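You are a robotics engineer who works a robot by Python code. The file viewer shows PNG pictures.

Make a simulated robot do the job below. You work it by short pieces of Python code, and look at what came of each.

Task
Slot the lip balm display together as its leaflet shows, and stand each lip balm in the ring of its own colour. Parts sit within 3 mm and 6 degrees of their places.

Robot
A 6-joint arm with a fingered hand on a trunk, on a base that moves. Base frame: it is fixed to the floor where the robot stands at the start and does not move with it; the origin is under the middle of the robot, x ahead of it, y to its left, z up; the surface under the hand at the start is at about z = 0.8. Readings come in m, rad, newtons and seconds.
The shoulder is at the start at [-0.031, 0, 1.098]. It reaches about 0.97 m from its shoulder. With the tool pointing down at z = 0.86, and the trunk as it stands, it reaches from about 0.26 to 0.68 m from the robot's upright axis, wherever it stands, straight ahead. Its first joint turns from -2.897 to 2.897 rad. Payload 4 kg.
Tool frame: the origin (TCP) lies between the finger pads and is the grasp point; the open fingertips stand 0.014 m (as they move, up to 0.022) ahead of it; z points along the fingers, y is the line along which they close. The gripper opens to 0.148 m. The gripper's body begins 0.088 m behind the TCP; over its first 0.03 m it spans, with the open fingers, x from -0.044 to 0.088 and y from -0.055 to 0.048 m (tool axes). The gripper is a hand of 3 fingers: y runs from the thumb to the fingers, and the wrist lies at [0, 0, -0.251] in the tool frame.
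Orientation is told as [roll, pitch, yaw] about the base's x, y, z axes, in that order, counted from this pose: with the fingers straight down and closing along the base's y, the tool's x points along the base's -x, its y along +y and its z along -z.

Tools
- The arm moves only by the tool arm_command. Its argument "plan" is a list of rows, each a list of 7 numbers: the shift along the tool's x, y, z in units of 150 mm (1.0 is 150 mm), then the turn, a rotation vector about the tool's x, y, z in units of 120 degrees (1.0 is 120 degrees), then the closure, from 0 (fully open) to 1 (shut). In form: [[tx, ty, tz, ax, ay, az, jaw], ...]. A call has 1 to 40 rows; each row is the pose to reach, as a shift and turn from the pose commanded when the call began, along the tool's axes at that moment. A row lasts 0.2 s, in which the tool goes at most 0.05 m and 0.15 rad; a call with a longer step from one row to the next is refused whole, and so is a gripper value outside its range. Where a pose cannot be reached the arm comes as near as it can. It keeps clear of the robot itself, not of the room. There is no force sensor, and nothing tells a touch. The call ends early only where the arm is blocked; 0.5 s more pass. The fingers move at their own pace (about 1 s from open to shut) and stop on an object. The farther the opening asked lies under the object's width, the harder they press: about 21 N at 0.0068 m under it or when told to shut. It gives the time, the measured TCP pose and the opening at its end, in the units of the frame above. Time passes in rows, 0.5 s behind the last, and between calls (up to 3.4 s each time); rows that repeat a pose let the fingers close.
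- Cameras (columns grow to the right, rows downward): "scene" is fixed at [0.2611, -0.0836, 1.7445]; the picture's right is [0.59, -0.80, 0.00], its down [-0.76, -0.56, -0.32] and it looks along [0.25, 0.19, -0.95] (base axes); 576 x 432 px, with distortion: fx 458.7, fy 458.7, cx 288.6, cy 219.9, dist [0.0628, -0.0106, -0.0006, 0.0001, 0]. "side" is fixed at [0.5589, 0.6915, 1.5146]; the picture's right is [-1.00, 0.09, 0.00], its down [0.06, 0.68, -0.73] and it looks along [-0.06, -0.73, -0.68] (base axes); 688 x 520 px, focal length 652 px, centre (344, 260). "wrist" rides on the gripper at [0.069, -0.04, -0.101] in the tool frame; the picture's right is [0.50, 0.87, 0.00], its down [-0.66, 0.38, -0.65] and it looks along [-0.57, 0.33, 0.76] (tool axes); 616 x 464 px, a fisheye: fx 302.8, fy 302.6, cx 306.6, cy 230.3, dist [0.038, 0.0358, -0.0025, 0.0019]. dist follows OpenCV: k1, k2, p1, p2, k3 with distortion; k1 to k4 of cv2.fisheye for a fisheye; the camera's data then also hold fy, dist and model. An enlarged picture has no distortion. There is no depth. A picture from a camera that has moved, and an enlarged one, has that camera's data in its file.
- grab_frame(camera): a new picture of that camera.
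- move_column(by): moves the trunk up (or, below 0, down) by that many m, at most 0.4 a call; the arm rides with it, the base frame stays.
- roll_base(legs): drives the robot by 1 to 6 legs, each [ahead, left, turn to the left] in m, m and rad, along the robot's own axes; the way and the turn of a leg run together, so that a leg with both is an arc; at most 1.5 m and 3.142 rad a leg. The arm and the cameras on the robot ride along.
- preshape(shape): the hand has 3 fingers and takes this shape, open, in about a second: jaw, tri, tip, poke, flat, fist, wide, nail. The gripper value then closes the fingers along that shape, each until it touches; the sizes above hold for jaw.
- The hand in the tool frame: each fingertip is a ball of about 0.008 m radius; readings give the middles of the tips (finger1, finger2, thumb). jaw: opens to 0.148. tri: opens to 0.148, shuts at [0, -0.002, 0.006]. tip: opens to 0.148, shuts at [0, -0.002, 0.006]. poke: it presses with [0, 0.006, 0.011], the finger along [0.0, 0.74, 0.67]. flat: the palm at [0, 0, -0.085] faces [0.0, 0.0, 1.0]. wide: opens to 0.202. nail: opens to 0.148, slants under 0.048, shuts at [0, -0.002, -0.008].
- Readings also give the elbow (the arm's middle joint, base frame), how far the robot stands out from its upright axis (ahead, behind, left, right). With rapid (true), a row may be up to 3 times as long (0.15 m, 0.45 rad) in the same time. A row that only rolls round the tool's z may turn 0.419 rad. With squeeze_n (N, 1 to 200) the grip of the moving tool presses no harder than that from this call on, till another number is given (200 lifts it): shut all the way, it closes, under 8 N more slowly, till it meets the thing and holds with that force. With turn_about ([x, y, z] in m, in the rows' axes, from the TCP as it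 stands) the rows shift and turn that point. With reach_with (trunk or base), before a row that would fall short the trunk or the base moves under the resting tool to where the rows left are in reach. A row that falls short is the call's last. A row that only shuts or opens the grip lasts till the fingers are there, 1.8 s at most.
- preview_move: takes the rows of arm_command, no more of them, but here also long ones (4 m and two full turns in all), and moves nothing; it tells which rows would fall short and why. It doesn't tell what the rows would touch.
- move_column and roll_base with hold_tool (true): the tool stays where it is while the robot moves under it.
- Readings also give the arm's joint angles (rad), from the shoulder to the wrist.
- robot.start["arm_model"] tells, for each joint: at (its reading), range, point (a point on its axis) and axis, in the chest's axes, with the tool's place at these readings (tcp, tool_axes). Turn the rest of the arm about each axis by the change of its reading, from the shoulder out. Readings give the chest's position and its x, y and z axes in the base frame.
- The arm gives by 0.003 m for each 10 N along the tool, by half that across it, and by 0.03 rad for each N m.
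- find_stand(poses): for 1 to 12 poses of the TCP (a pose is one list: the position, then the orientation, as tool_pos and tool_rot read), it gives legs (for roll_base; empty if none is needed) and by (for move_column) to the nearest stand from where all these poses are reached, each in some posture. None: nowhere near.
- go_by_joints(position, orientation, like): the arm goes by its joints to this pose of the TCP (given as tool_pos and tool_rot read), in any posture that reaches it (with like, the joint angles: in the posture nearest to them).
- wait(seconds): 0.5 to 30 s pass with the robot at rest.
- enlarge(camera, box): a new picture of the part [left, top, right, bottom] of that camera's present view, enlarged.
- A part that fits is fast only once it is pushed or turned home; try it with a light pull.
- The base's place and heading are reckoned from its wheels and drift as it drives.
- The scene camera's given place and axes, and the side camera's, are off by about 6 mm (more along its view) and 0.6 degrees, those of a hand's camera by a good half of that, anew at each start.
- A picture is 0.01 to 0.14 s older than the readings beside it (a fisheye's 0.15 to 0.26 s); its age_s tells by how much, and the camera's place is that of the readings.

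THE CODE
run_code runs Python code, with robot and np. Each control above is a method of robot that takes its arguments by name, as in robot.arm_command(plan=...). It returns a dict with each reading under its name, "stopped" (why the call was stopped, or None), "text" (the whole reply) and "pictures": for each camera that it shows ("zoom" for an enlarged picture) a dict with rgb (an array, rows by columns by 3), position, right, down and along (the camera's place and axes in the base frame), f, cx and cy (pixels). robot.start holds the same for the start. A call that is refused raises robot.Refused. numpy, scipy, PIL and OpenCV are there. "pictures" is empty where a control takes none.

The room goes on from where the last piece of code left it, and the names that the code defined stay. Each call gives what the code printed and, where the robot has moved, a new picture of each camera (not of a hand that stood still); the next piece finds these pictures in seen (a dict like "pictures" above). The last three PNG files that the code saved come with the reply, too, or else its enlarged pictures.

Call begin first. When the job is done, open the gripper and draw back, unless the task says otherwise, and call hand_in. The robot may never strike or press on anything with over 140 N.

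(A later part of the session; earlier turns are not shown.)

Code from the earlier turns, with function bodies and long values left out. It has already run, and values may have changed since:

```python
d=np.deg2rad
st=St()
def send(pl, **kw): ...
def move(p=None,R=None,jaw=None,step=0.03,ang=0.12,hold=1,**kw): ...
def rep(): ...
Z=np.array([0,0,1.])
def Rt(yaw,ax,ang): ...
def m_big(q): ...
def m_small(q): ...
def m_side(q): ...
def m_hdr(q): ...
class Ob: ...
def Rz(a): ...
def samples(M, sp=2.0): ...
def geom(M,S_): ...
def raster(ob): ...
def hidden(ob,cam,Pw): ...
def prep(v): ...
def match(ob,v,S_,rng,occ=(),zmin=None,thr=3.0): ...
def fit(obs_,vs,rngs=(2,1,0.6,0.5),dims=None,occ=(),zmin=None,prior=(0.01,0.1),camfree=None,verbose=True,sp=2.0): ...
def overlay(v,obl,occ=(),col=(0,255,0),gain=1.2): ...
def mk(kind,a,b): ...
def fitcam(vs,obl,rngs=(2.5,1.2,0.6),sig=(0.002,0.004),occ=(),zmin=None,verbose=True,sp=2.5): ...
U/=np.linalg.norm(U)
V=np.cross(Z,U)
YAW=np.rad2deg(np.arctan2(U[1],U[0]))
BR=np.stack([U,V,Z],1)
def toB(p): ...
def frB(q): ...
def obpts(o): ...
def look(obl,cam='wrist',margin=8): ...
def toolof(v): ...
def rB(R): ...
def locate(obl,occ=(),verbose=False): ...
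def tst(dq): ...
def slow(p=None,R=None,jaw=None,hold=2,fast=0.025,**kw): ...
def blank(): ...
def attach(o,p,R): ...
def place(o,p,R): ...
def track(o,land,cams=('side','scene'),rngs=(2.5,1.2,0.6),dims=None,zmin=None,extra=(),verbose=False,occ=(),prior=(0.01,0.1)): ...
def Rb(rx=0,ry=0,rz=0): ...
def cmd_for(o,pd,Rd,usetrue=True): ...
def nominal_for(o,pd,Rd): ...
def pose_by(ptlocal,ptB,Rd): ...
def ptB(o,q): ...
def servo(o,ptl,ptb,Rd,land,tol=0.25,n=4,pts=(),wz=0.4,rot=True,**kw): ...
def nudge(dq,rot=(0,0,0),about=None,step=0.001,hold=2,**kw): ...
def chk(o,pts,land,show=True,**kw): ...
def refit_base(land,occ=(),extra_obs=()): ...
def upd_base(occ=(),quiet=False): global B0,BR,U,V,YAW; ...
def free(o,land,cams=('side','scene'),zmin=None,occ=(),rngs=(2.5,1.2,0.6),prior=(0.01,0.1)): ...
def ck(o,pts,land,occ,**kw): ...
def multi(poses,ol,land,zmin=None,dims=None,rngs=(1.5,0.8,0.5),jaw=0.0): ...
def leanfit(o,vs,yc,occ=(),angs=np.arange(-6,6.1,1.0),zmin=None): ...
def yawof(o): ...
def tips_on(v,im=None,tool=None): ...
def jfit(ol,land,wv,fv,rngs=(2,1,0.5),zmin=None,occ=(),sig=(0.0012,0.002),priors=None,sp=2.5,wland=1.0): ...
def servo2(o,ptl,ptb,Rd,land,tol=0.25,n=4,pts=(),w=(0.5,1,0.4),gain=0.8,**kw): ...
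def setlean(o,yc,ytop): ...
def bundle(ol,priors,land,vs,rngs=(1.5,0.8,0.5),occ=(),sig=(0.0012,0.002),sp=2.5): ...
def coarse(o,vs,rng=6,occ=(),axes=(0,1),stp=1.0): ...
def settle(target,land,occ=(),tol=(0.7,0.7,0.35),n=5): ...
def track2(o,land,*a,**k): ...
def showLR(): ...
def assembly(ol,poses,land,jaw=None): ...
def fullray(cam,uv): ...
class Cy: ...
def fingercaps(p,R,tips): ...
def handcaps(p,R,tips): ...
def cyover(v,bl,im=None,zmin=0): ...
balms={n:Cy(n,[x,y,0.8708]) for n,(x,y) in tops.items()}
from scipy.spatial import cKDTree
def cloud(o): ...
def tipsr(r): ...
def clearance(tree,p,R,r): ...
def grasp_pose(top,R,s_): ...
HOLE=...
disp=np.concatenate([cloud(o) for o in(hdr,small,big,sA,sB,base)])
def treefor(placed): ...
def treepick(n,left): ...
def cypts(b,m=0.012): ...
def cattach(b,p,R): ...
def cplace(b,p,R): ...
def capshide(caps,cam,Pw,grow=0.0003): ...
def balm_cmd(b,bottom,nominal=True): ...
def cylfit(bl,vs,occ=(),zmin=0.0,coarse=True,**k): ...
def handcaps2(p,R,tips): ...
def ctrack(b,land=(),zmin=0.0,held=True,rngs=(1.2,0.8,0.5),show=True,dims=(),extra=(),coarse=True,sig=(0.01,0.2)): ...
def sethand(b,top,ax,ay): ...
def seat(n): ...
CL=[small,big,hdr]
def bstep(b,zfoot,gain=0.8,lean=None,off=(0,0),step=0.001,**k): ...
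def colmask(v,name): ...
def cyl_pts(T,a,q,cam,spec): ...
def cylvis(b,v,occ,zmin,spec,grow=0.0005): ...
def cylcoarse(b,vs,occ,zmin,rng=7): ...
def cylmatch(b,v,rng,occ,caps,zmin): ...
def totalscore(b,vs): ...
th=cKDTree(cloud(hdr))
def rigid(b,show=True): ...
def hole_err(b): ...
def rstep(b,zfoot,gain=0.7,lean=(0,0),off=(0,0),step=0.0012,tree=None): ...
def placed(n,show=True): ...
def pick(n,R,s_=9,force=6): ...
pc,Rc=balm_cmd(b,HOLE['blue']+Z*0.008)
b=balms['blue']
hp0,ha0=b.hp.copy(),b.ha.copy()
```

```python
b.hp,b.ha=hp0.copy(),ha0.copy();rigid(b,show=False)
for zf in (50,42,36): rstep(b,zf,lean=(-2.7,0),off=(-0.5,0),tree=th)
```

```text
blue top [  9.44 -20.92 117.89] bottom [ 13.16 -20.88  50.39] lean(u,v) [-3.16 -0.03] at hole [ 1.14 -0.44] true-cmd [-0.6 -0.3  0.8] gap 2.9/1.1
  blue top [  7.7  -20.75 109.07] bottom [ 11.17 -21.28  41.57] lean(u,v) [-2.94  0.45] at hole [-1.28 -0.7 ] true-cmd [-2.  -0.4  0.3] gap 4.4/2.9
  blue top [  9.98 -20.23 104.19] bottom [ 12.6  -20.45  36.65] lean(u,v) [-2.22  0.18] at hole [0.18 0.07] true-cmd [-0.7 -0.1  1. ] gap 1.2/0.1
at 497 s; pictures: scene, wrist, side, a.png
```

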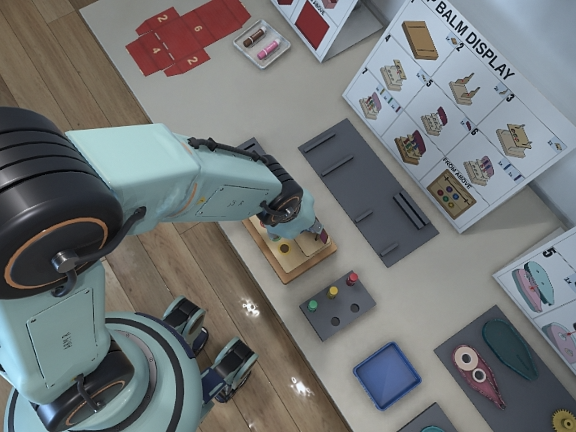

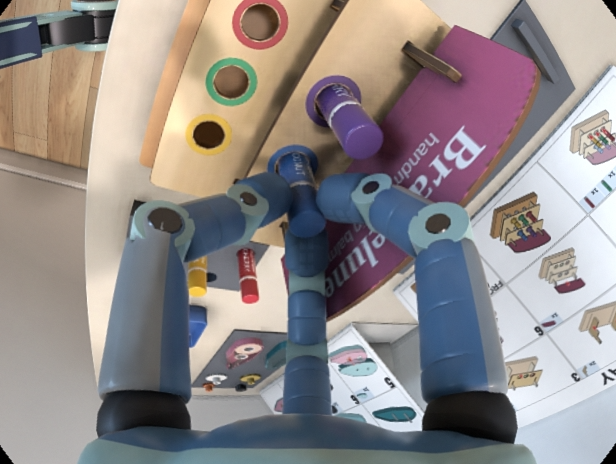

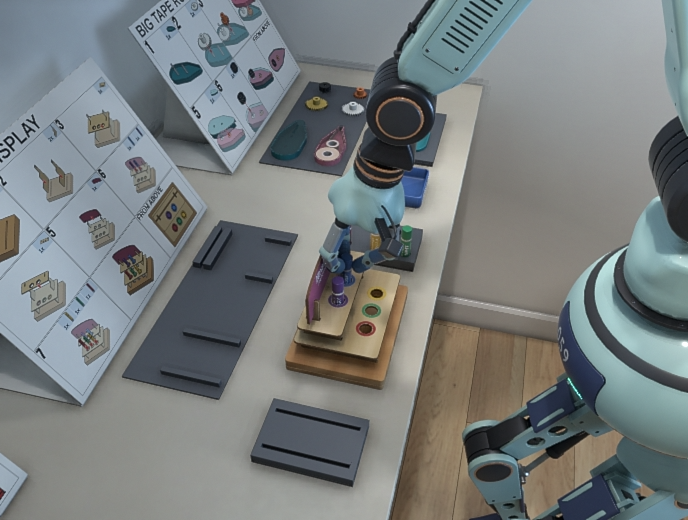

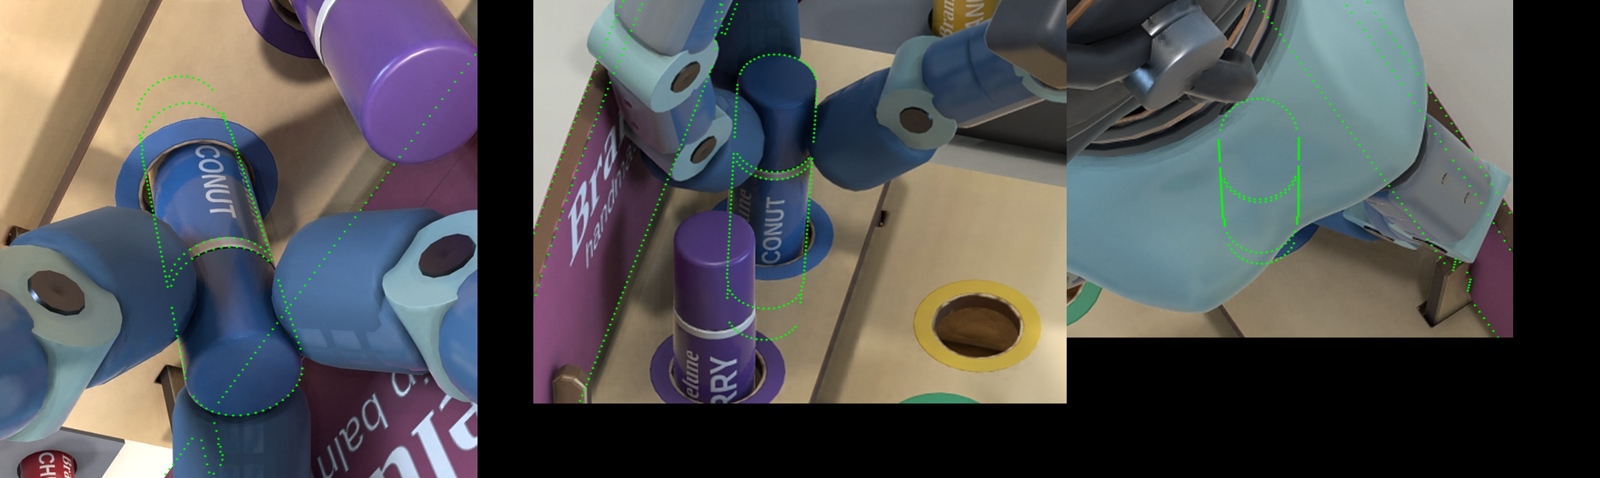

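```python
rstep(b,32.2,lean=(-3.1,0),off=(-0.6,0),tree=th)
```

```text
blue top [  9.35 -21.23  99.12] bottom [ 12.39 -20.98  31.59] lean(u,v) [-2.57 -0.21] at hole [-0.4  -0.63] true-cmd [-0.5 -0.9  0.4] gap 1.4/0.5
at 498 s; pictures: scene, wrist, side, a.png
```

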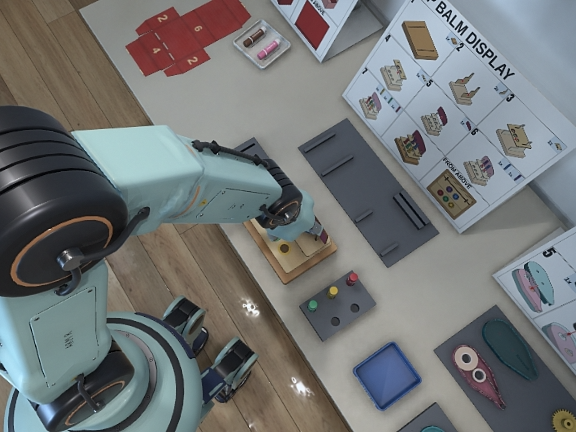

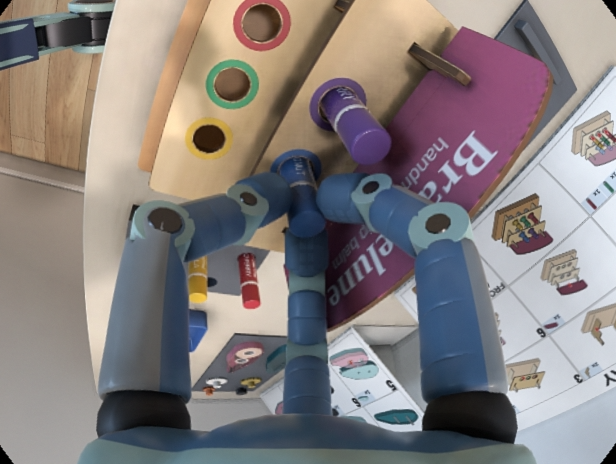

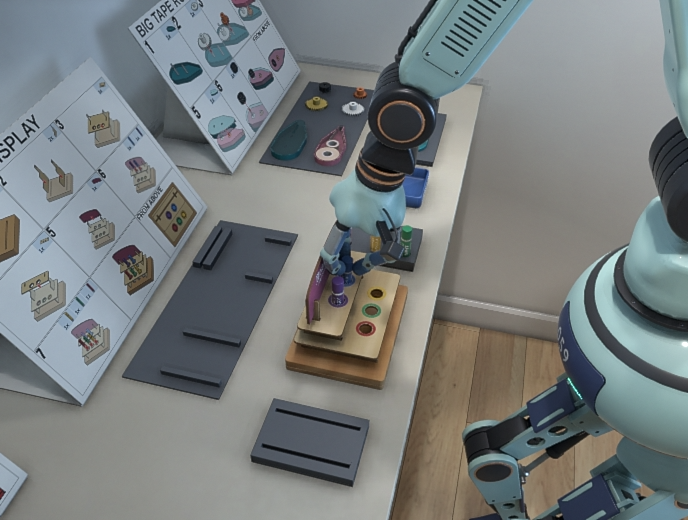

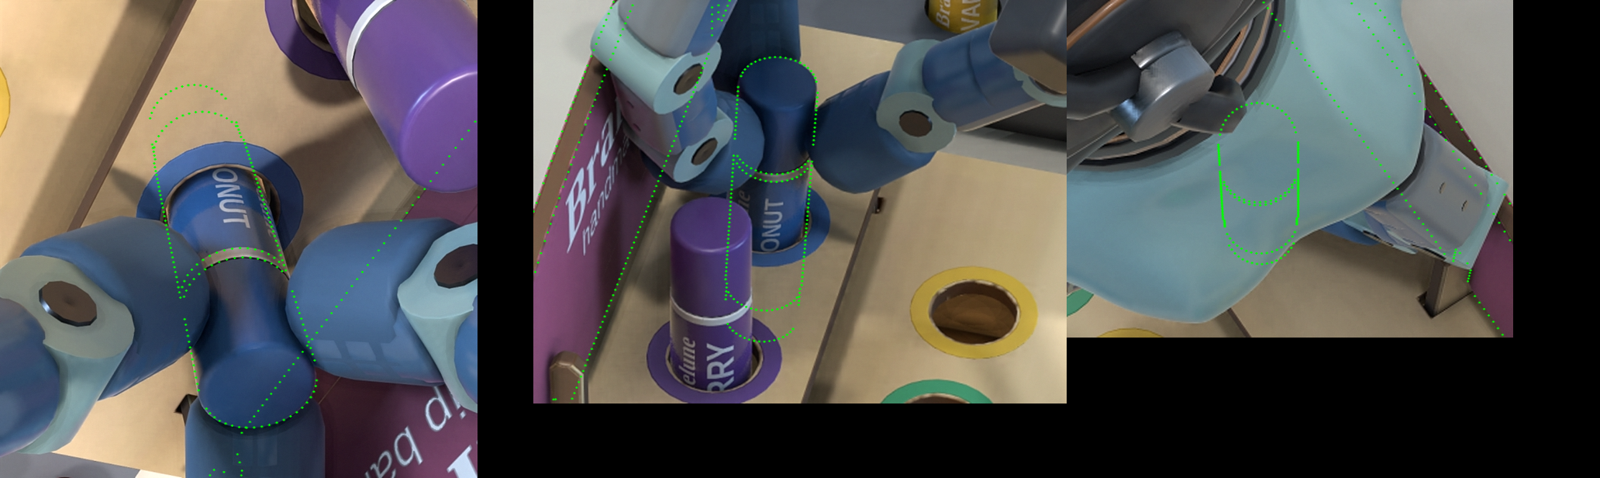

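```python
nudge([-0.3,0.3,-0.5]); send([(st.p,st.R,j) for j in (0.89,0.86,0.84,0.84,0.84)])
print(st.r['fingertips'],st.r['finger_gap'])
move(st.p+Z*0.018-U*0.0008,step=0.002,hold=0);move(st.p+Z*0.03-U*0.008,step=0.006,hold=0);slow(st.p+Z*0.02-U*0.01,jaw=0.74,hold=3); placed('blue')
```

```text
[[0.0131, 0.0076, 0.0041], [-0.0125, 0.0079, 0.0036], [-0.0003, -0.017, 0.0049]] 0.0233
  blue top [ 13.23 -24.08  95.72] bottom [  6.85 -14.24  29.15] lean(u,v) [ 5.41 -8.37] | hand [-3.7  5.6 71.7] [-7.8 19.8] | true-cmd [-0.9 -0.8 -0.1] wr:77/0.15 si:33/0.22 sc:20/0.28
    at hole [-1.86  1.82]
at 506 s; pictures: scene, wrist, side, a.png
```

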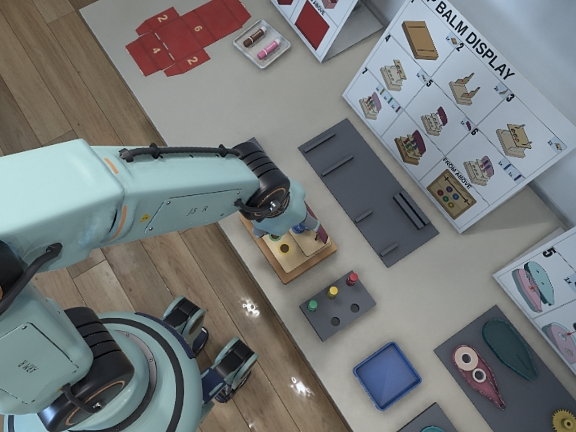

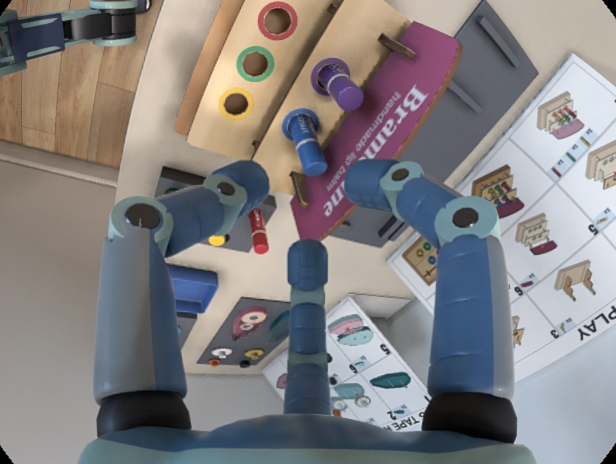

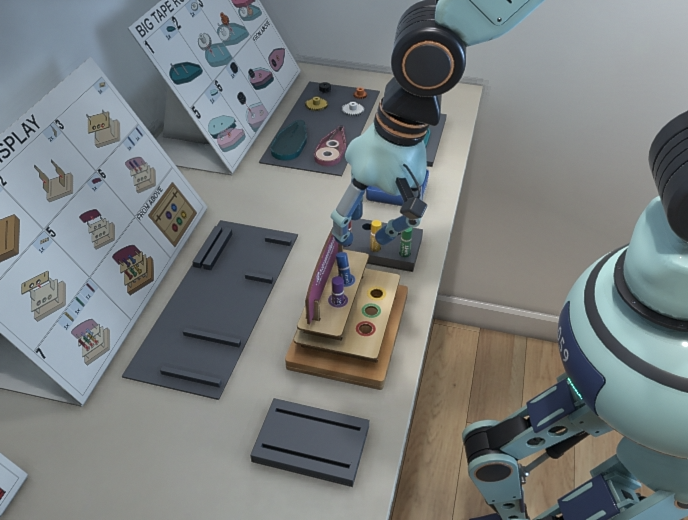

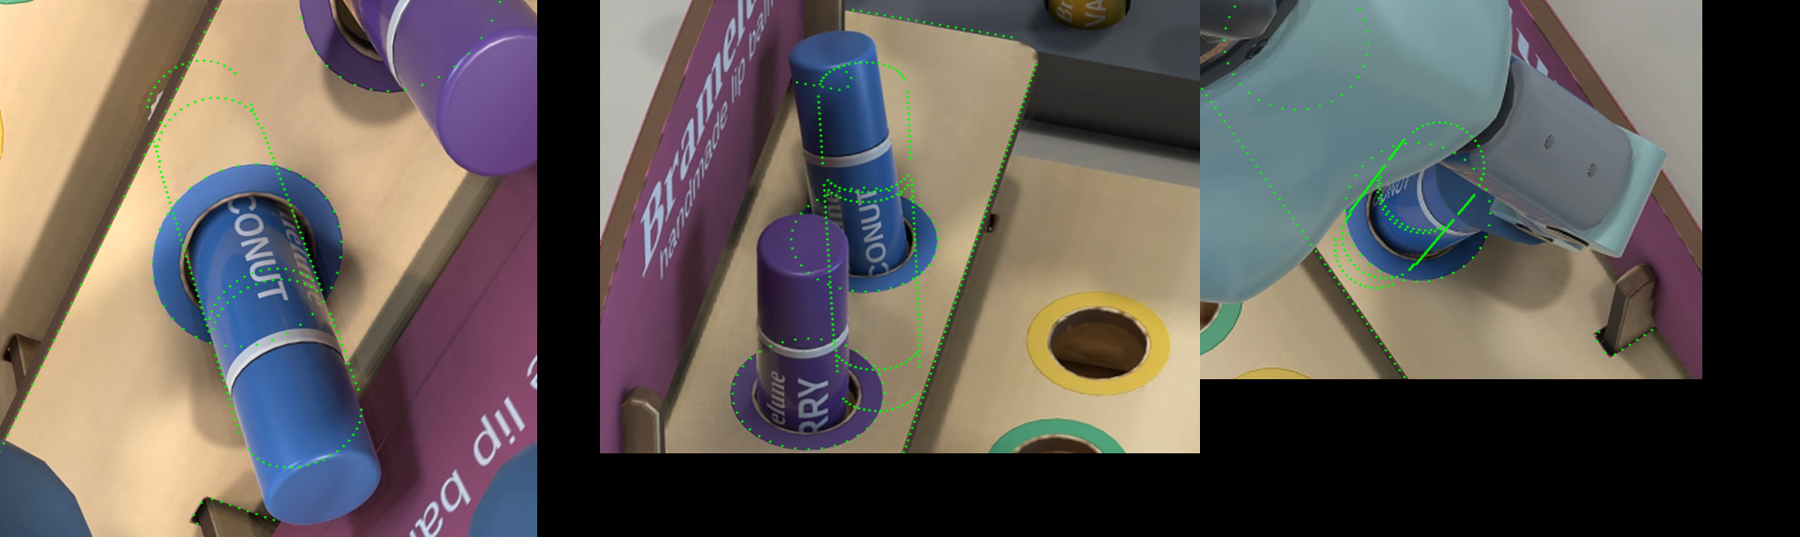

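```python
r=robot.wait(seconds=1.0)
q_=toB(HOLE['blue'])
for a0 in ((12,-8),):
    a=np.array([np.sin(d(a0[0])),np.sin(d(a0[1])),0]);a[2]=np.sqrt(1-a@a)
    b.a=BR@a;b.p=frB(q_+a*39)
    ctrack(b,CL,held=False,coarse=True,rngs=(3,2,1.2,0.6),zmin=HOLE['blue'][2]+0.001,sig=(0.02,0.4));print(hole_err(b))
```

```text
blue top [ 20.89 -31.39  96.36] bottom [  5.42 -12.83  33.22] lean(u,v) [ 13.23 -15.93] | hand [-11.   13.1  73. ] [-15.4  27.2] | true-cmd [-0.9 -0.8 -0.1] wr:108/0.10 si:104/0.08 sc:41/0.14
(array([0.1396, 0.0826]), np.float64(33.22218068565241), array([ 11.6971, -20.3656,  58.8505]))
at 507 s; pictures: scene, wrist, side, a.png
```

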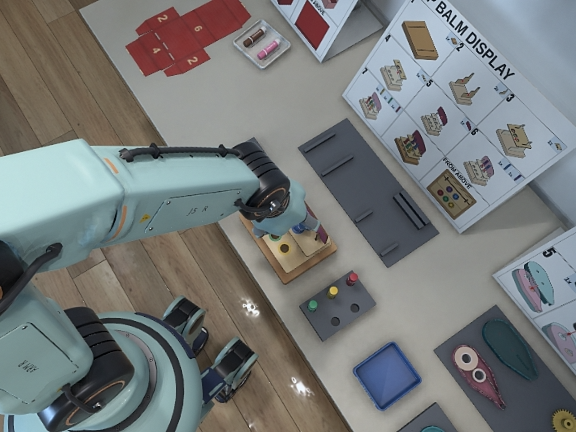

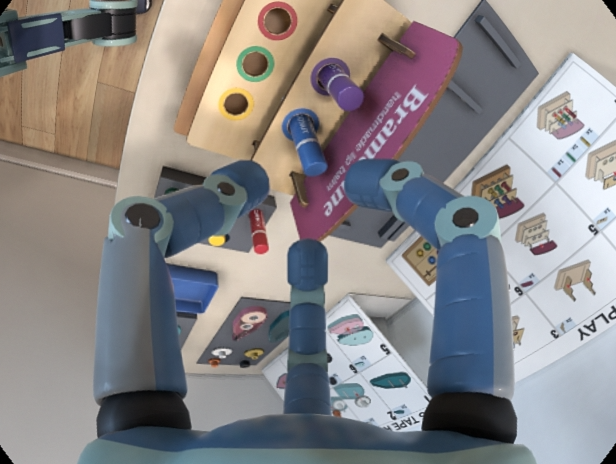

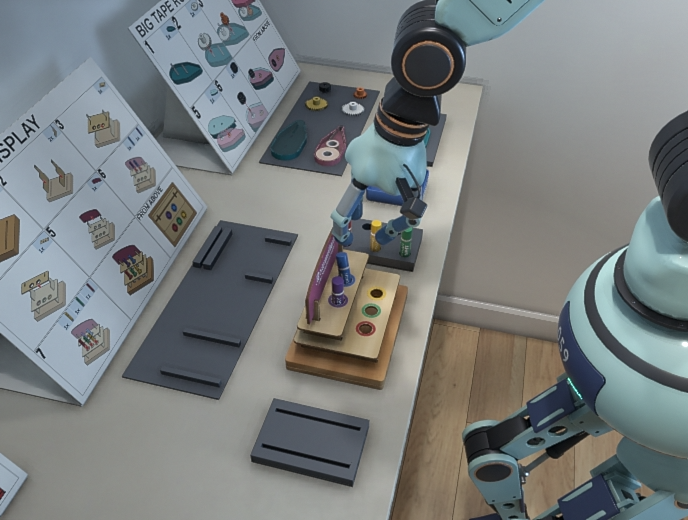

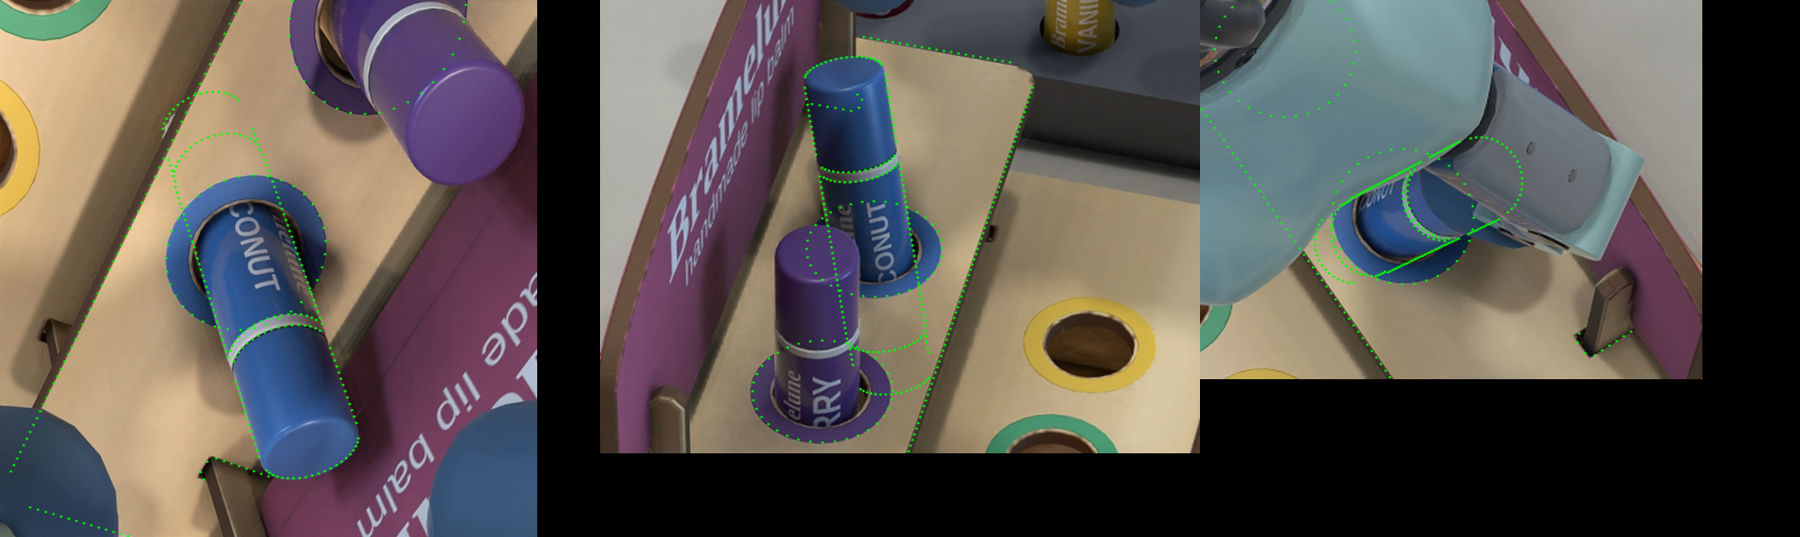

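```python
print('tips',st.r['fingertips'],st.r['finger_gap'],st.jaw)
hp_=np.array([toB(x) for x in th.data]);print(hp_.min(0),hp_.max(0))
for v0 in (-60,-50,-40,-30,-20,-10,0):
    m=np.abs(hp_[:,1]-v0)<1.5;print(v0,np.round(hp_[m].min(0),1),np.round(hp_[m].max(0),1))
dp=np.array([toB(x) for x in disp]);m=(dp[:,2]>63)&(dp[:,0]<hp_[:,0].min()-0.5);print(dp[m].min(0),dp[m].max(0)); m2=m&(dp[:,1]<0);print(dp[m2].min(0),dp[m2].max(0))
print(balms['purple'])
```

```text
tips [[0.0233, 0.0123, 0.0066], [-0.0224, 0.0124, 0.0062], [-0.0003, -0.0276, 0.0055]] 0.0377 0.74
[ 32.8396 -80.5239  71.7896] [ 36.7694  78.5372 132.931 ]
-60 [ 32.9 -61.5  84. ] [ 36.7 -58.5 127. ]
-50 [ 32.9 -51.5  72. ] [ 36.8 -48.5 130. ]
-40 [ 32.9 -41.5  71.9] [ 36.8 -38.5 131. ]
-30 [ 32.9 -31.5  71.9] [ 36.8 -28.5 131.9]
-20 [ 32.9 -21.5  71.9] [ 36.8 -18.5 132.9]
-10 [ 32.8 -11.5  71.9] [ 36.8  -8.5 132.9]
0 [32.8 -1.5 71.9] [ 36.7   1.5 132.9]
[ 26.7395 -62.5919  63.3887] [31.7555 61.425  96.7026]
[ 26.7455 -62.5919  63.6324] [ 31.7555 -58.0765  96.7026]
purple top [11.79 19.32 98.54] bottom [12.17 20.85 30.96] lean(u,v) [-0.32 -1.3 ]
at 507 s; pictures: none, as the robot has not moved
```

```python
tD=cKDTree(np.concatenate([disp,cloud(balms['purple'])]));tb=cKDTree(cloud(b))
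def cage(C,tilt,yaw=0):
    R=Rt(YAW-90+yaw,V,-tilt);return frB(C)-R[:,2]*0.006,R
def fclear(tree,p,R,r):
    cs=handcaps(p,R,tipsr(r));o=[]
    for a,b_,rad in cs[:9]:
        pts=a+(b_-a)*np.linspace(0,1,12)[:,None];o.append((tree.query(pts)[0].min()-rad)*1e3)
    return np.round(o,1)
print('now',np.round(toB(st.p),1),np.round(st.R[:,2]@BR,3))
for tilt in (16,20,24,28):
    print('tilt',tilt)
    for C,r in (((7,-27,89),26.3),((8,-25,89),24),((10,-22,89),20),((11.6,-20.4,89),16),((10,-20.4,89),20)):
        p,R=cage(C,tilt);print('  ',C,r,'disp',fclear(tD,p,R,r),'blue',fclear(tb,p,R,r)[[2,5,8]])
```

```text
now [ -9.3 -20.3 163.9] [ 0.248  0.012 -0.969]
tilt 16
   (7, -27, 89) 26.3 disp [ 6.2  3.7  1.8 12.8  4.  -2.3 69.1 35.7 15. ] blue [ 9.9  3.1 19.7]
   (8, -25, 89) 24 disp [ 5.4  3.2  1.9 11.2  3.6  0.4 67.5 34.5 14. ] blue [ 9.9 -0.8 16.7]
   (10, -22, 89) 20 disp [ 3.8  2.1  1.7  8.4  2.6  1.7 62.6 32.5 13.1] blue [ 9.4 -7.  11.6]
   (11.6, -20.4, 89) 16 disp [ 2.5  1.4  2.   6.7  1.9  2.  58.5 31.1 13.5] blue [ 7.6 -9.2  7.1]
   (10, -20.4, 89) 20 disp [ 4.   2.1  0.6  8.2  2.6  1.7 61.8 32.5 13.1] blue [11.  -8.5 11.9]
tilt 20
   (7, -27, 89) 26.3 disp [ 9.7  6.2  2.2 15.7  6.2 -1.8 67.  33.7 13.1] blue [10.2  3.2 18.7]
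   (8, -25, 89) 24 disp [ 8.9  6.   1.8 14.1  6.   0.9 65.3 32.5 12.1] blue [10.1 -0.8 15.8]
   (10, -22, 89) 20 disp [ 7.2  5.2  1.8 11.3  5.3  2.1 62.4 30.5 11.4] blue [ 9.6 -7.1 10.8]
   (11.6, -20.4, 89) 16 disp [ 5.9  4.6  2.3  9.5  4.7  2.3 58.9 29.2 12.2] blue [ 7.7 -8.9  6.4]
   (10, -20.4, 89) 20 disp [ 7.3  5.2  0.4 11.1  5.3  2.1 62.3 30.5 11.4] blue [11.2 -8.7 11. ]
tilt 24
   (7, -27, 89) 26.3 disp [13.3  7.9  2.2 18.7  7.9 -1.4 64.8 31.7 11.1] blue [10.4  3.3 17.7]
   (8, -25, 89) 24 disp [12.4  7.6  1.8 17.1  7.7  1.4 63.2 30.5 10.2] blue [10.3 -0.7 14.8]
   (10, -22, 89) 20 disp [10.6  6.8  1.7 14.3  7.   2.4 60.1 28.5  9.8] blue [ 9.8 -7.1  9.9]
   (11.6, -20.4, 89) 16 disp [ 9.3  6.4  2.6 12.5  6.7  2.6 57.5 27.2 10.9] blue [ 7.9 -8.7  5.7]
   (10, -20.4, 89) 20 disp [10.8  6.2  0.3 14.1  7.   2.4 60.1 28.5  9.8] blue [11.3 -8.6 10.1]
tilt 28
   (7, -27, 89) 26.3 disp [16.8  8.6  2.2 21.7  9.7 -0.8 62.7 29.6  9.1] blue [10.6  3.5 16.5]
   (8, -25, 89) 24 disp [15.9  7.9  1.8 20.1  9.4  1.8 61.  28.4  8.4] blue [10.5 -0.5 13.6]
   (10, -22, 89) 20 disp [14.1  6.9  1.7 17.3  8.7  2.9 57.9 26.4  8.2] blue [ 9.9 -6.8  8.9]
   (11.6, -20.4, 89) 16 disp [12.7  6.5  2.5 15.5  8.3  3.  55.1 25.2  9.7] blue [ 8.  -9.   4.8]
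   (10, -20.4, 89) 20 disp [14.2  6.4  0.3 17.1  8.7  2.9 57.9 26.4  8.2] blue [11.5 -8.3  9. ]
at 507 s; pictures: none, as the robot has not moved
```

```python
res=[]
for tilt in (18,22,26):
  for yaw in (-8,0,8):
    for r in (24,26.3):
      for cu in np.arange(2,11,1.0):
        for cv in np.arange(-30,-20,0.75):
            p,R=cage((cu,cv,86),tilt,yaw);t2=toB(p+R@tipsr(r)[1])
            ax=toB(b.p)-(b.a@BR)*((toB(b.p)-t2)@(b.a@BR))
            du=t2[0]-ax[0]
            if du<0.3: continue
            c1=fclear(tD,p,R,r).min();c2=min(fclear(tb,p+Z*dz,R,r).min() for dz in (0,0.004))
            res.append((min(c1,c2),tilt,yaw,r,cu,cv,c1,c2,du,*t2))
res.sort(reverse=True)
for x in res[:12]: print(np.round(x,1))
```

```text
[ -0.7  22.    8.   24.    8.  -27.   -0.7  -0.7   0.9  21.7 -45.9  91.5]
[ -0.7  22.    0.   24.   10.  -24.8  -0.3  -0.7   0.6  21.1 -45.5  90.5]
[ -0.9  26.    8.   24.    9.  -27.   -0.9  -0.6   1.2  22.3 -45.9  92.5]
[ -0.9  18.    8.   24.    7.  -27.   -0.9  -0.6   0.5  21.1 -45.9  90.6]
[ -0.9  18.    0.   24.   10.  -24.8  -0.9  -0.8   1.   21.4 -45.5  89.7]
[ -1.   26.    0.   26.3  10.  -23.2  -1.   -0.4   0.9  21.8 -46.   91.8]
[ -1.   22.    0.   26.3  10.  -23.2  -1.   -0.3   1.5  22.2 -46.   90.9]
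[ -1.   22.    0.   24.   10.  -25.5  -1.    0.    0.5  21.1 -46.3  90.5]
[ -1.   18.    0.   26.3  10.  -22.5  -1.   -0.9   2.   22.5 -45.3  90.1]
[ -1.1  26.    8.   24.    9.  -27.8  -1.1   0.1   1.2  22.3 -46.7  92.5]
[ -1.1  22.    0.   26.3   9.  -24.   -1.1   0.4   0.5  21.2 -46.8  90.9]
[ -1.1  18.    0.   26.3   9.  -23.2  -1.1  -0.3   1.   21.5 -46.   90.1]
at 507 s; pictures: none, as the robot has not moved
```

```python
def trackfree(b,show=True,coarse=False,**k):
    ctrack(b,CL,held=False,coarse=coarse,rngs=(2,1.2,0.6),zmin=HOLE[b.name][2]+0.001,show=show,sig=(0.02,0.4),**k)
    p,R=ctrack.tool;tips=np.array(st.r['fingertips']);r=np.hypot(*tips[1,:2])*1e3
    print('    centre',np.round(toB(p+R[:,2]*0.006),1),'tips',np.round([toB(p+R@t) for t in tips],1).tolist(),'r %.1f'%r)
    print('    disp',fclear(tD,p,R,r),'balm',fclear(cKDTree(cloud(b)),p,R,r)[[2,5,8]],'hole',np.round(hole_err(b)[0],2))
    return toB(p+R[:,2]*0.006)
p,R=cage((5.5,-24,112),22)
move(p+Z*0.02-U*0.004,R,step=0.008,hold=0);slow(p);c=trackfree(b)
```

```text
blue top [ 20.93 -31.19  96.44] bottom [  6.19 -14.54  32.6 ] lean(u,v) [ 12.6  -14.26] | hand [-6.9  9.4 26.9] [-14.4  33.9] | true-cmd [-1.1 -0.3  0.2] wr:107/0.11 si:72/0.09 sc:9/0.17
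    centre [  4.4 -24.3 112.2] tips [[16.0, -1.0, 116.3], [15.9, -46.7, 116.8], [-21.4, -24.6, 102.3]] r 25.6
    disp [30.3 10.3  5.3 36.4 11.6  5.3 78.9 50.7 33.9] balm [21.3 15.5 26. ] hole [ 0.7  -0.94]
at 510 s; pictures: scene, wrist, side, a.png
```

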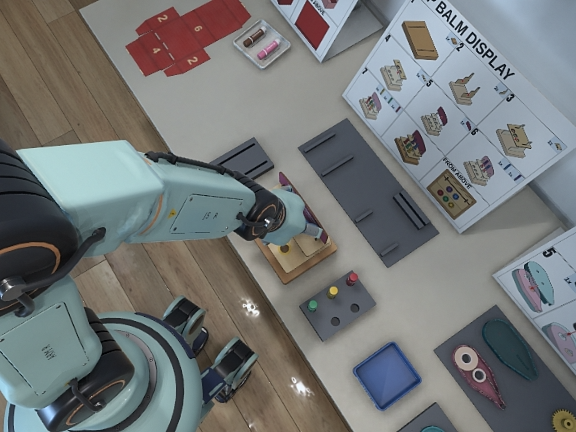

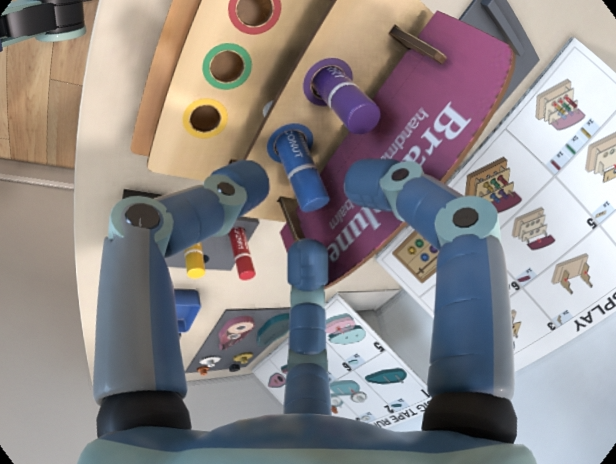

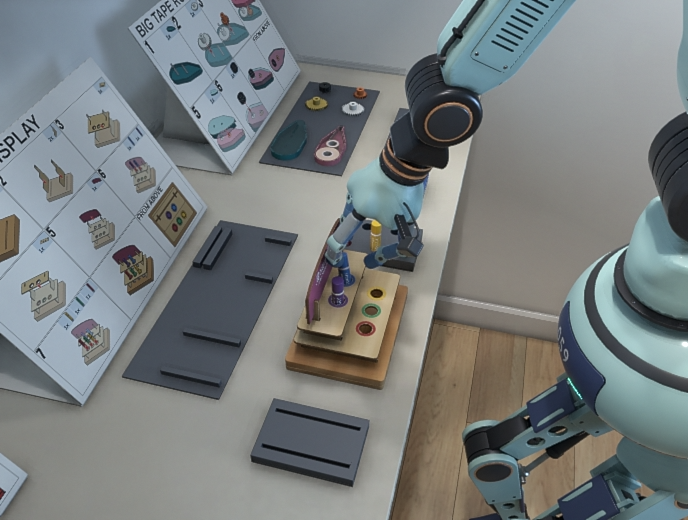

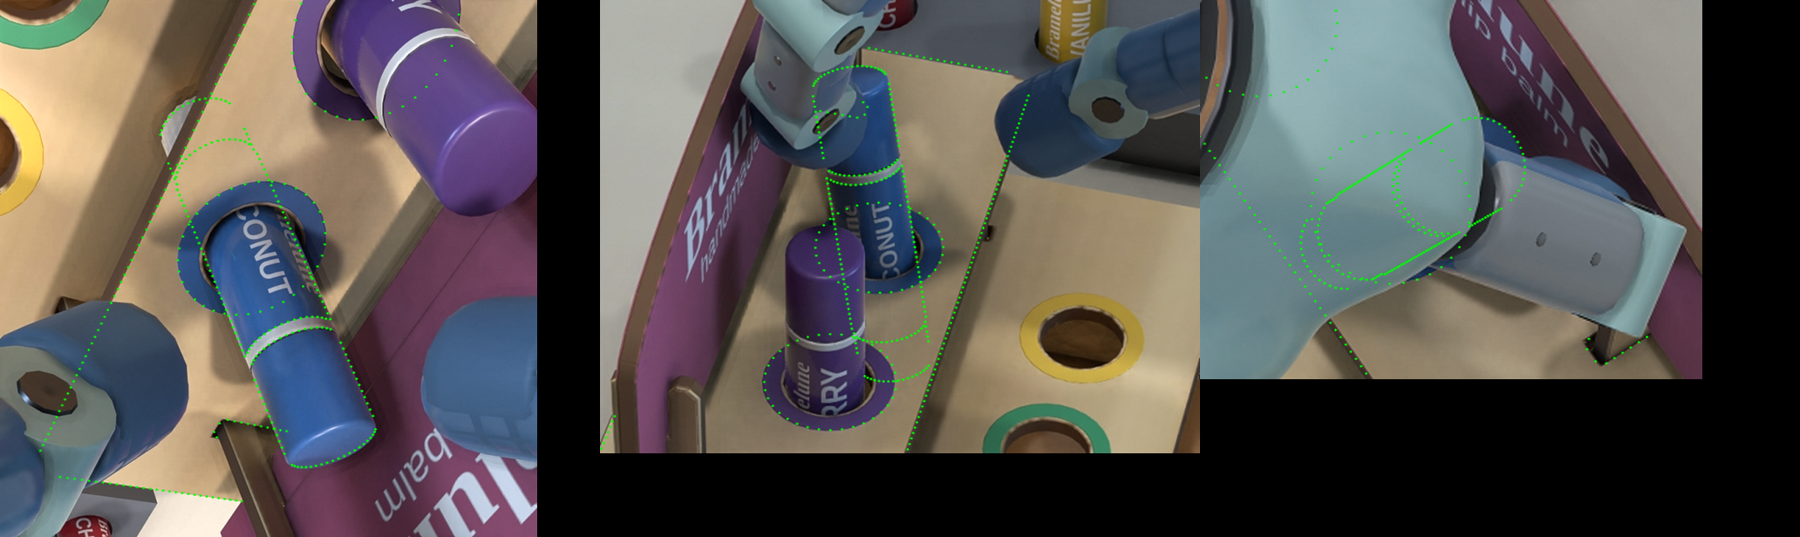

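```python
nudge([0,-0.7,-12],step=0.003);c=trackfree(b,show=False)
nudge([(4.5-c[0])*0.7,(-25-c[1])*0.7,86-c[2]],step=0.002);c=trackfree(b)
```

```text
blue top [ 20.65 -30.91  96.84] bottom [  7.08 -15.54  32.43] lean(u,v) [ 11.58 -13.15] | hand [-6.  14.6 14.6] [-13.3  33. ] | true-cmd [-1.6 -0.2 -0.7] wr:108/0.11 si:46/0.18 sc:16/0.12
    centre [  3.9 -24.9  99.3] tips [[15.5, -1.6, 103.3], [15.4, -47.3, 103.8], [-21.9, -25.2, 89.4]] r 25.6
    disp [20.4 10.5  3.7 26.2 10.5  5.8 75.  42.6 22.3] balm [14.2  5.1 23.2] hole [ 1.09 -1.4 ]
  blue top [ 20.59 -30.88  96.97] bottom [  7.02 -15.36  32.59] lean(u,v) [ 11.58 -13.28] | hand [-6.3 18.8  2.8] [-13.3  32.7] | true-cmd [-1.6  0.1  0.3] wr:108/0.08 si:34/0.12 sc:22/0.12
    centre [  4.4 -24.7  87. ] tips [[16.0, -1.3, 91.0], [16.0, -47.0, 91.4], [-21.4, -25.0, 77.2]] r 25.6
    disp [12.9  5.  -1.1 17.   9.9  2.3 66.3 32.8 12.1] balm [11.2  1.  20.1] hole [ 1.   -1.24]
at 514 s; pictures: scene, wrist, side, a.png
```

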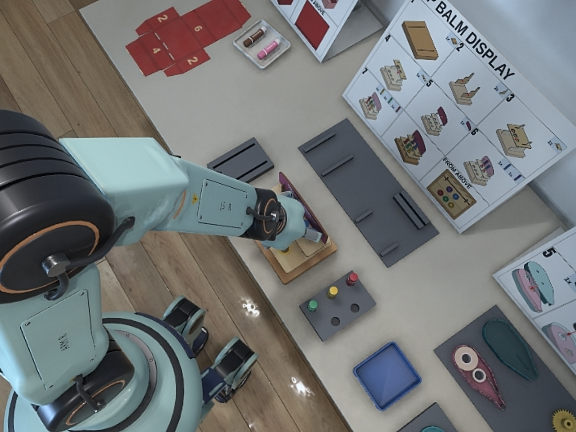

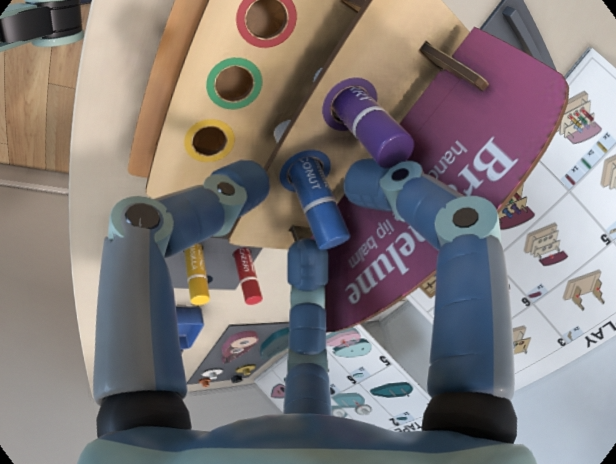

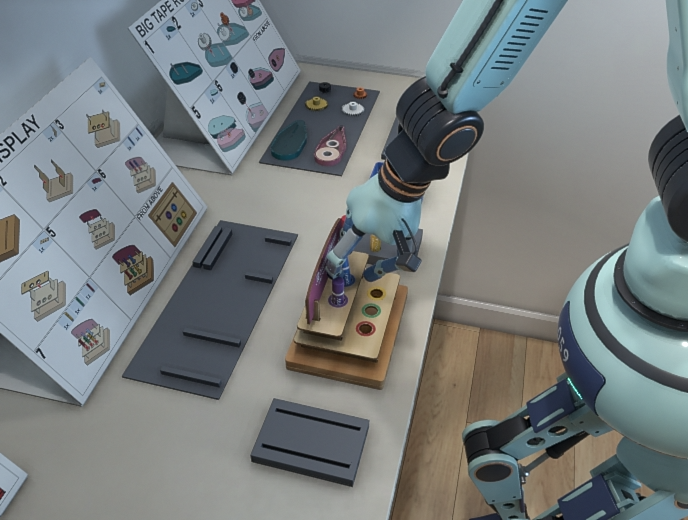

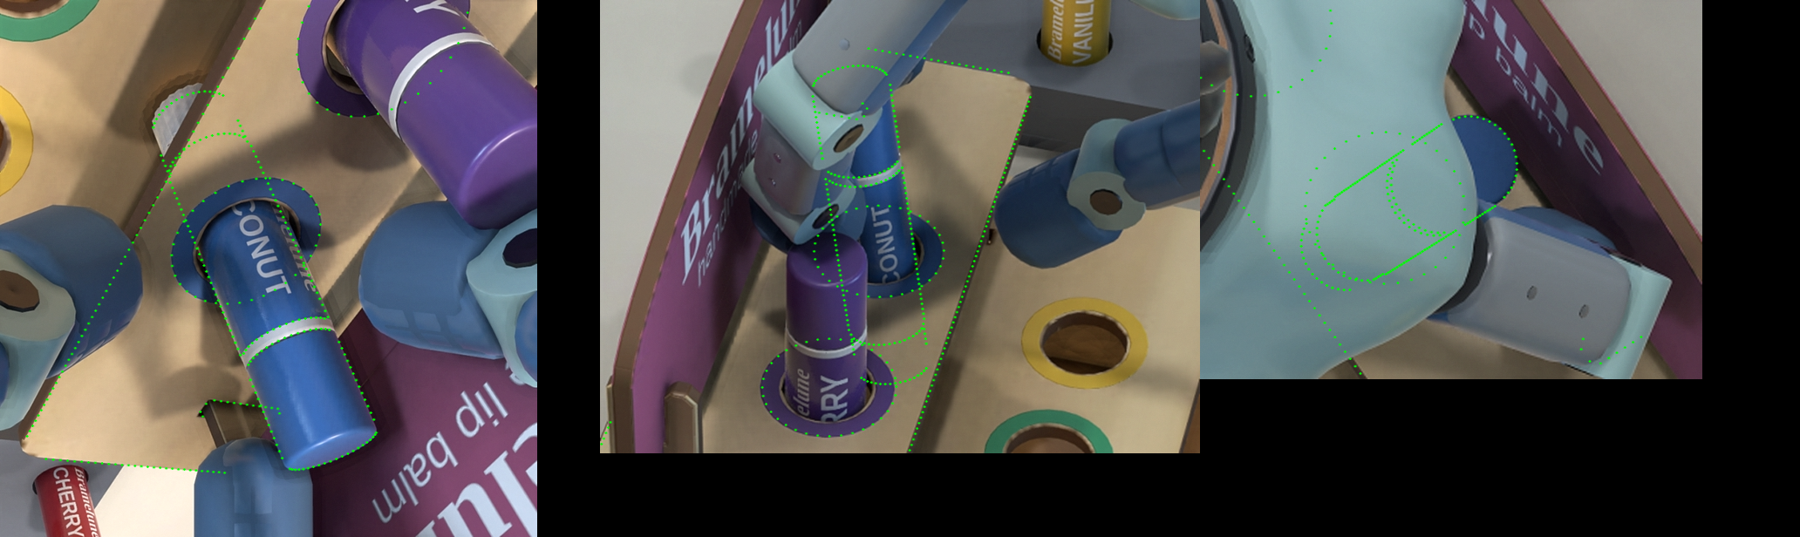

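```python
nudge([3.3,0,0],step=0.001)
send([(st.p+U*0.0012,st.R,0.765)]*3);c=trackfree(b,show=False)
tgt=np.array([11.3,-23.2,87]);dq=(tgt-c)*[0.8,0.8,0.5];p0=st.p.copy()
send([(p0+BR@dq*1e-3*0.5,st.R,0.765),(p0+BR@dq*1e-3,st.R,0.79),(p0+BR@dq*1e-3,st.R,0.79),(p0+BR@dq*1e-3,st.R,0.79)])
a=np.array([0.18,-0.08,1]);a/=np.linalg.norm(a);b.a=BR@a;b.p=frB(q_+a*38.5)
c=trackfree(b,coarse=True)
```

```text
blue top [ 20.96 -29.17  97.43] bottom [  7.   -16.42  32.53] lean(u,v) [ 11.92 -10.87] | hand [-4.5 15.2  1. ] [-10.9  33.3] | true-cmd [-1.7  0.1  0.4] wr:109/0.06 si:40/0.28 sc:15/0.15
    centre [  8.7 -24.7  87.1] tips [[20.1, -3.1, 91.5], [19.7, -46.1, 91.4], [-14.6, -23.5, 78.1]] r 24.4
    disp [ 9.1  5.7  0.9 13.8  6.   0.3 62.7 29.8  9.3] balm [ 9.   1.6 15.1] hole [ 1.1  -1.14]
  blue top [ 21.44 -28.87  97.26] bottom [  6.85 -16.65  32.4 ] lean(u,v) [ 12.47 -10.41] | hand [-4.8 14.3  1.5] [-10.4  34. ] | true-cmd [-2.6 -0.4  1.1] wr:109/0.10 si:46/0.18 sc:12/0.08
    centre [  9.9 -24.   87.7] tips [[21.3, -4.0, 91.6], [21.3, -44.5, 92.0], [-12.5, -24.1, 79.1]] r 23.9
    disp [ 8.3  5.   0.6 13.1  5.   0.6 62.  29.3  9.2] balm [ 9.   0.7 13.8] hole [ 1.24 -1.19]
at 517 s; pictures: scene, wrist, side, a.png
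```

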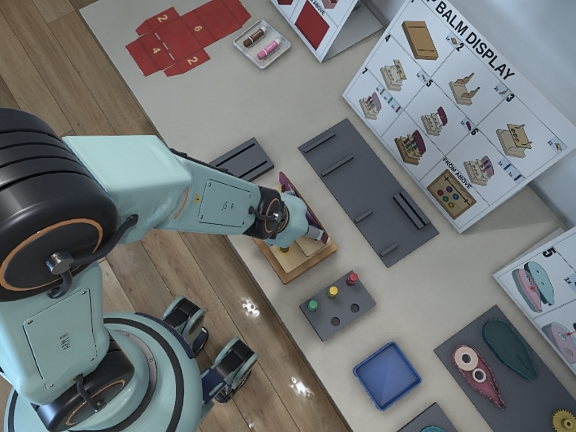

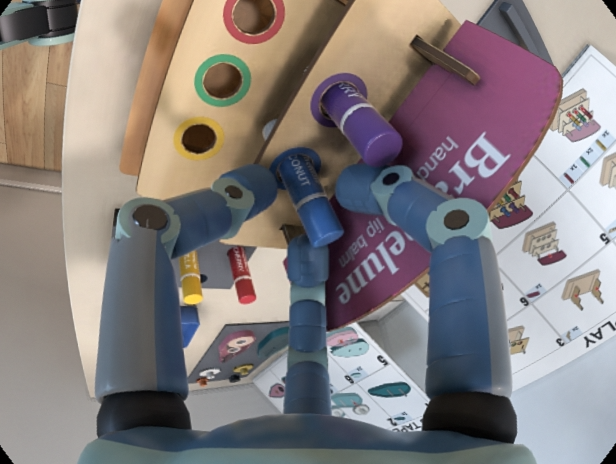

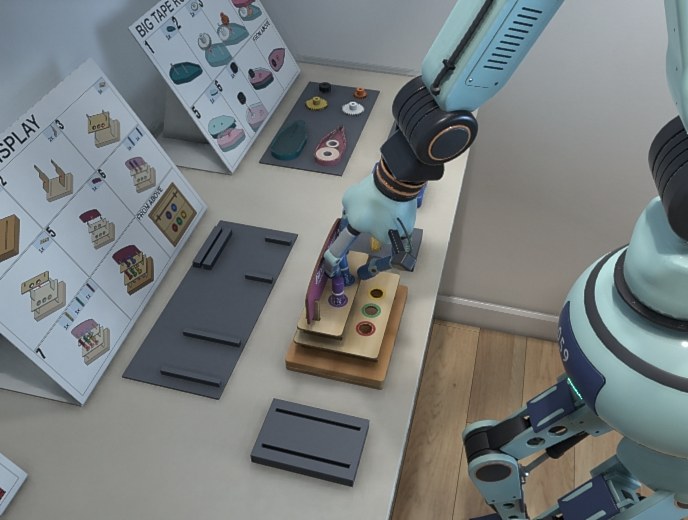

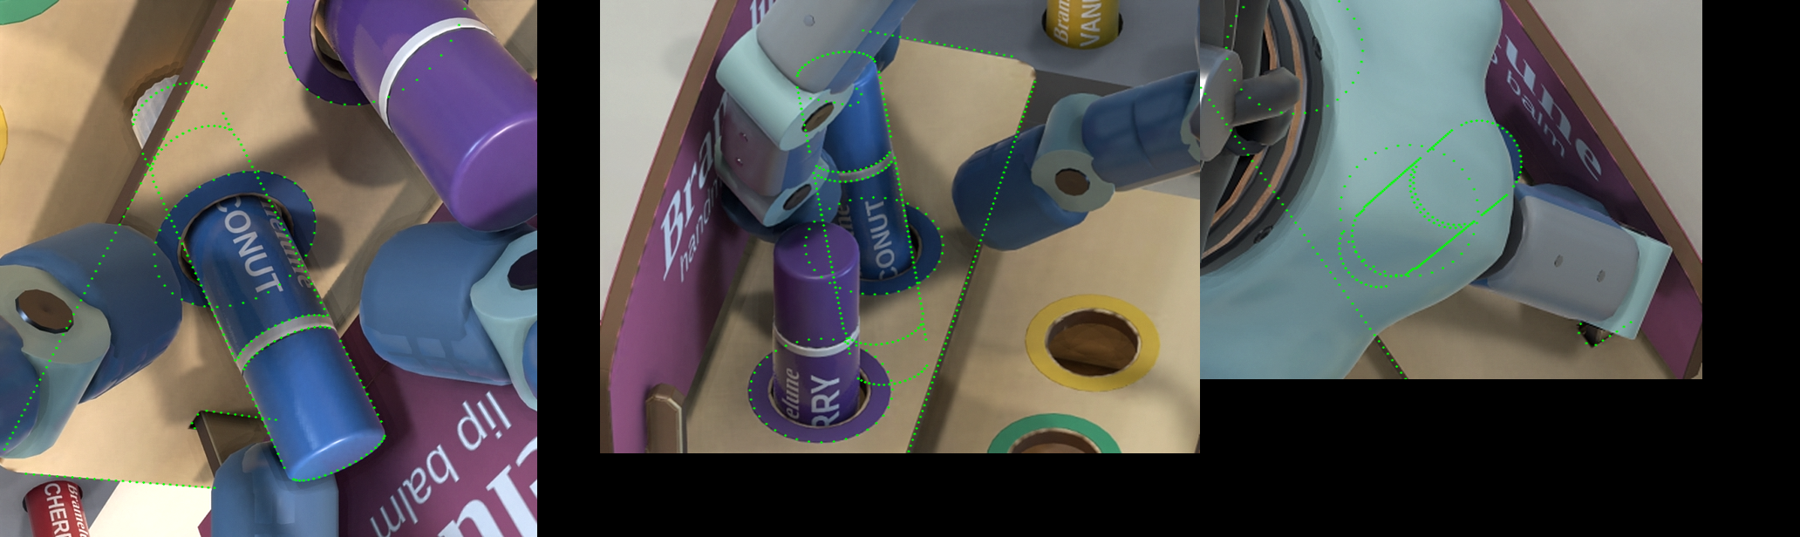

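```python
print(st.r['fingertips'],st.r['finger_gap'])
send([(st.p,st.R,0.79)]*6);print(st.r['fingertips'],st.r['finger_gap']);print(st.r['text'][:1200])
c=trackfree(b)
```

```text
[[0.02, 0.012, 0.0067], [-0.0205, 0.0122, 0.0063], [0.0, -0.024, 0.0056]] 0.0304
[[0.0217, 0.0115, 0.0055], [-0.0205, 0.0122, 0.0063], [0.0, -0.024, 0.0056]] 0.0309
time_s: 517.9
tool_pos: [0.4912, 0.0569, 0.9133]
tool_rot: [0.379, 0.002, -1.908]
finger_gap: 0.0309
shape: jaw
fingertips: [[0.0217, 0.0115, 0.0055], [-0.0205, 0.0122, 0.0063], [0.0, -0.024, 0.0056]]
joint angles: [0.206, 0.127, 0.0, 2.457, -0.539, 0.033, 0.672]
elbow: [0.2369, 0.1307, 1.4486]
joints allow a turn about the tool's z of: [2.967, -4.014]
trunk travel left (down, up): [-0.25, 0.067]
robot x, y, heading: [0.1293, 0.1492, -0.004]
stands out: [0.402, 0.293, 0.353, 0.26]
chest position: [0.0691, 0.1504, 1.1023]
chest axes: [[0.988, -0.0029, -0.1542], [0.0029, 1.0, 0.0], [0.1542, -0.0005, 0.988]]
  blue top [ 21.5  -28.91  97.23] bottom [  6.57 -16.48  32.49] lean(u,v) [ 12.76 -10.6 ] | hand [-4.9 14.4  1.5] [-10.6  34.3] | true-cmd [-2.7 -0.5  1. ] wr:109/0.09 si:48/0.18 sc:12/0.06
    centre [  9.9 -24.1  87.7] tips [[20.3, -2.4, 92.4], [21.3, -44.5, 91.9], [-12.5, -24.1, 79.0]] r 23.9
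    disp [ 8.4  5.1  0.7 13.1  5.   0.6 61.9 29.3  9.2] balm [ 9.   0.6 13.8] hole [ 1.09 -1.09]
at 518 s; pictures: scene, wrist, side, a.png
```

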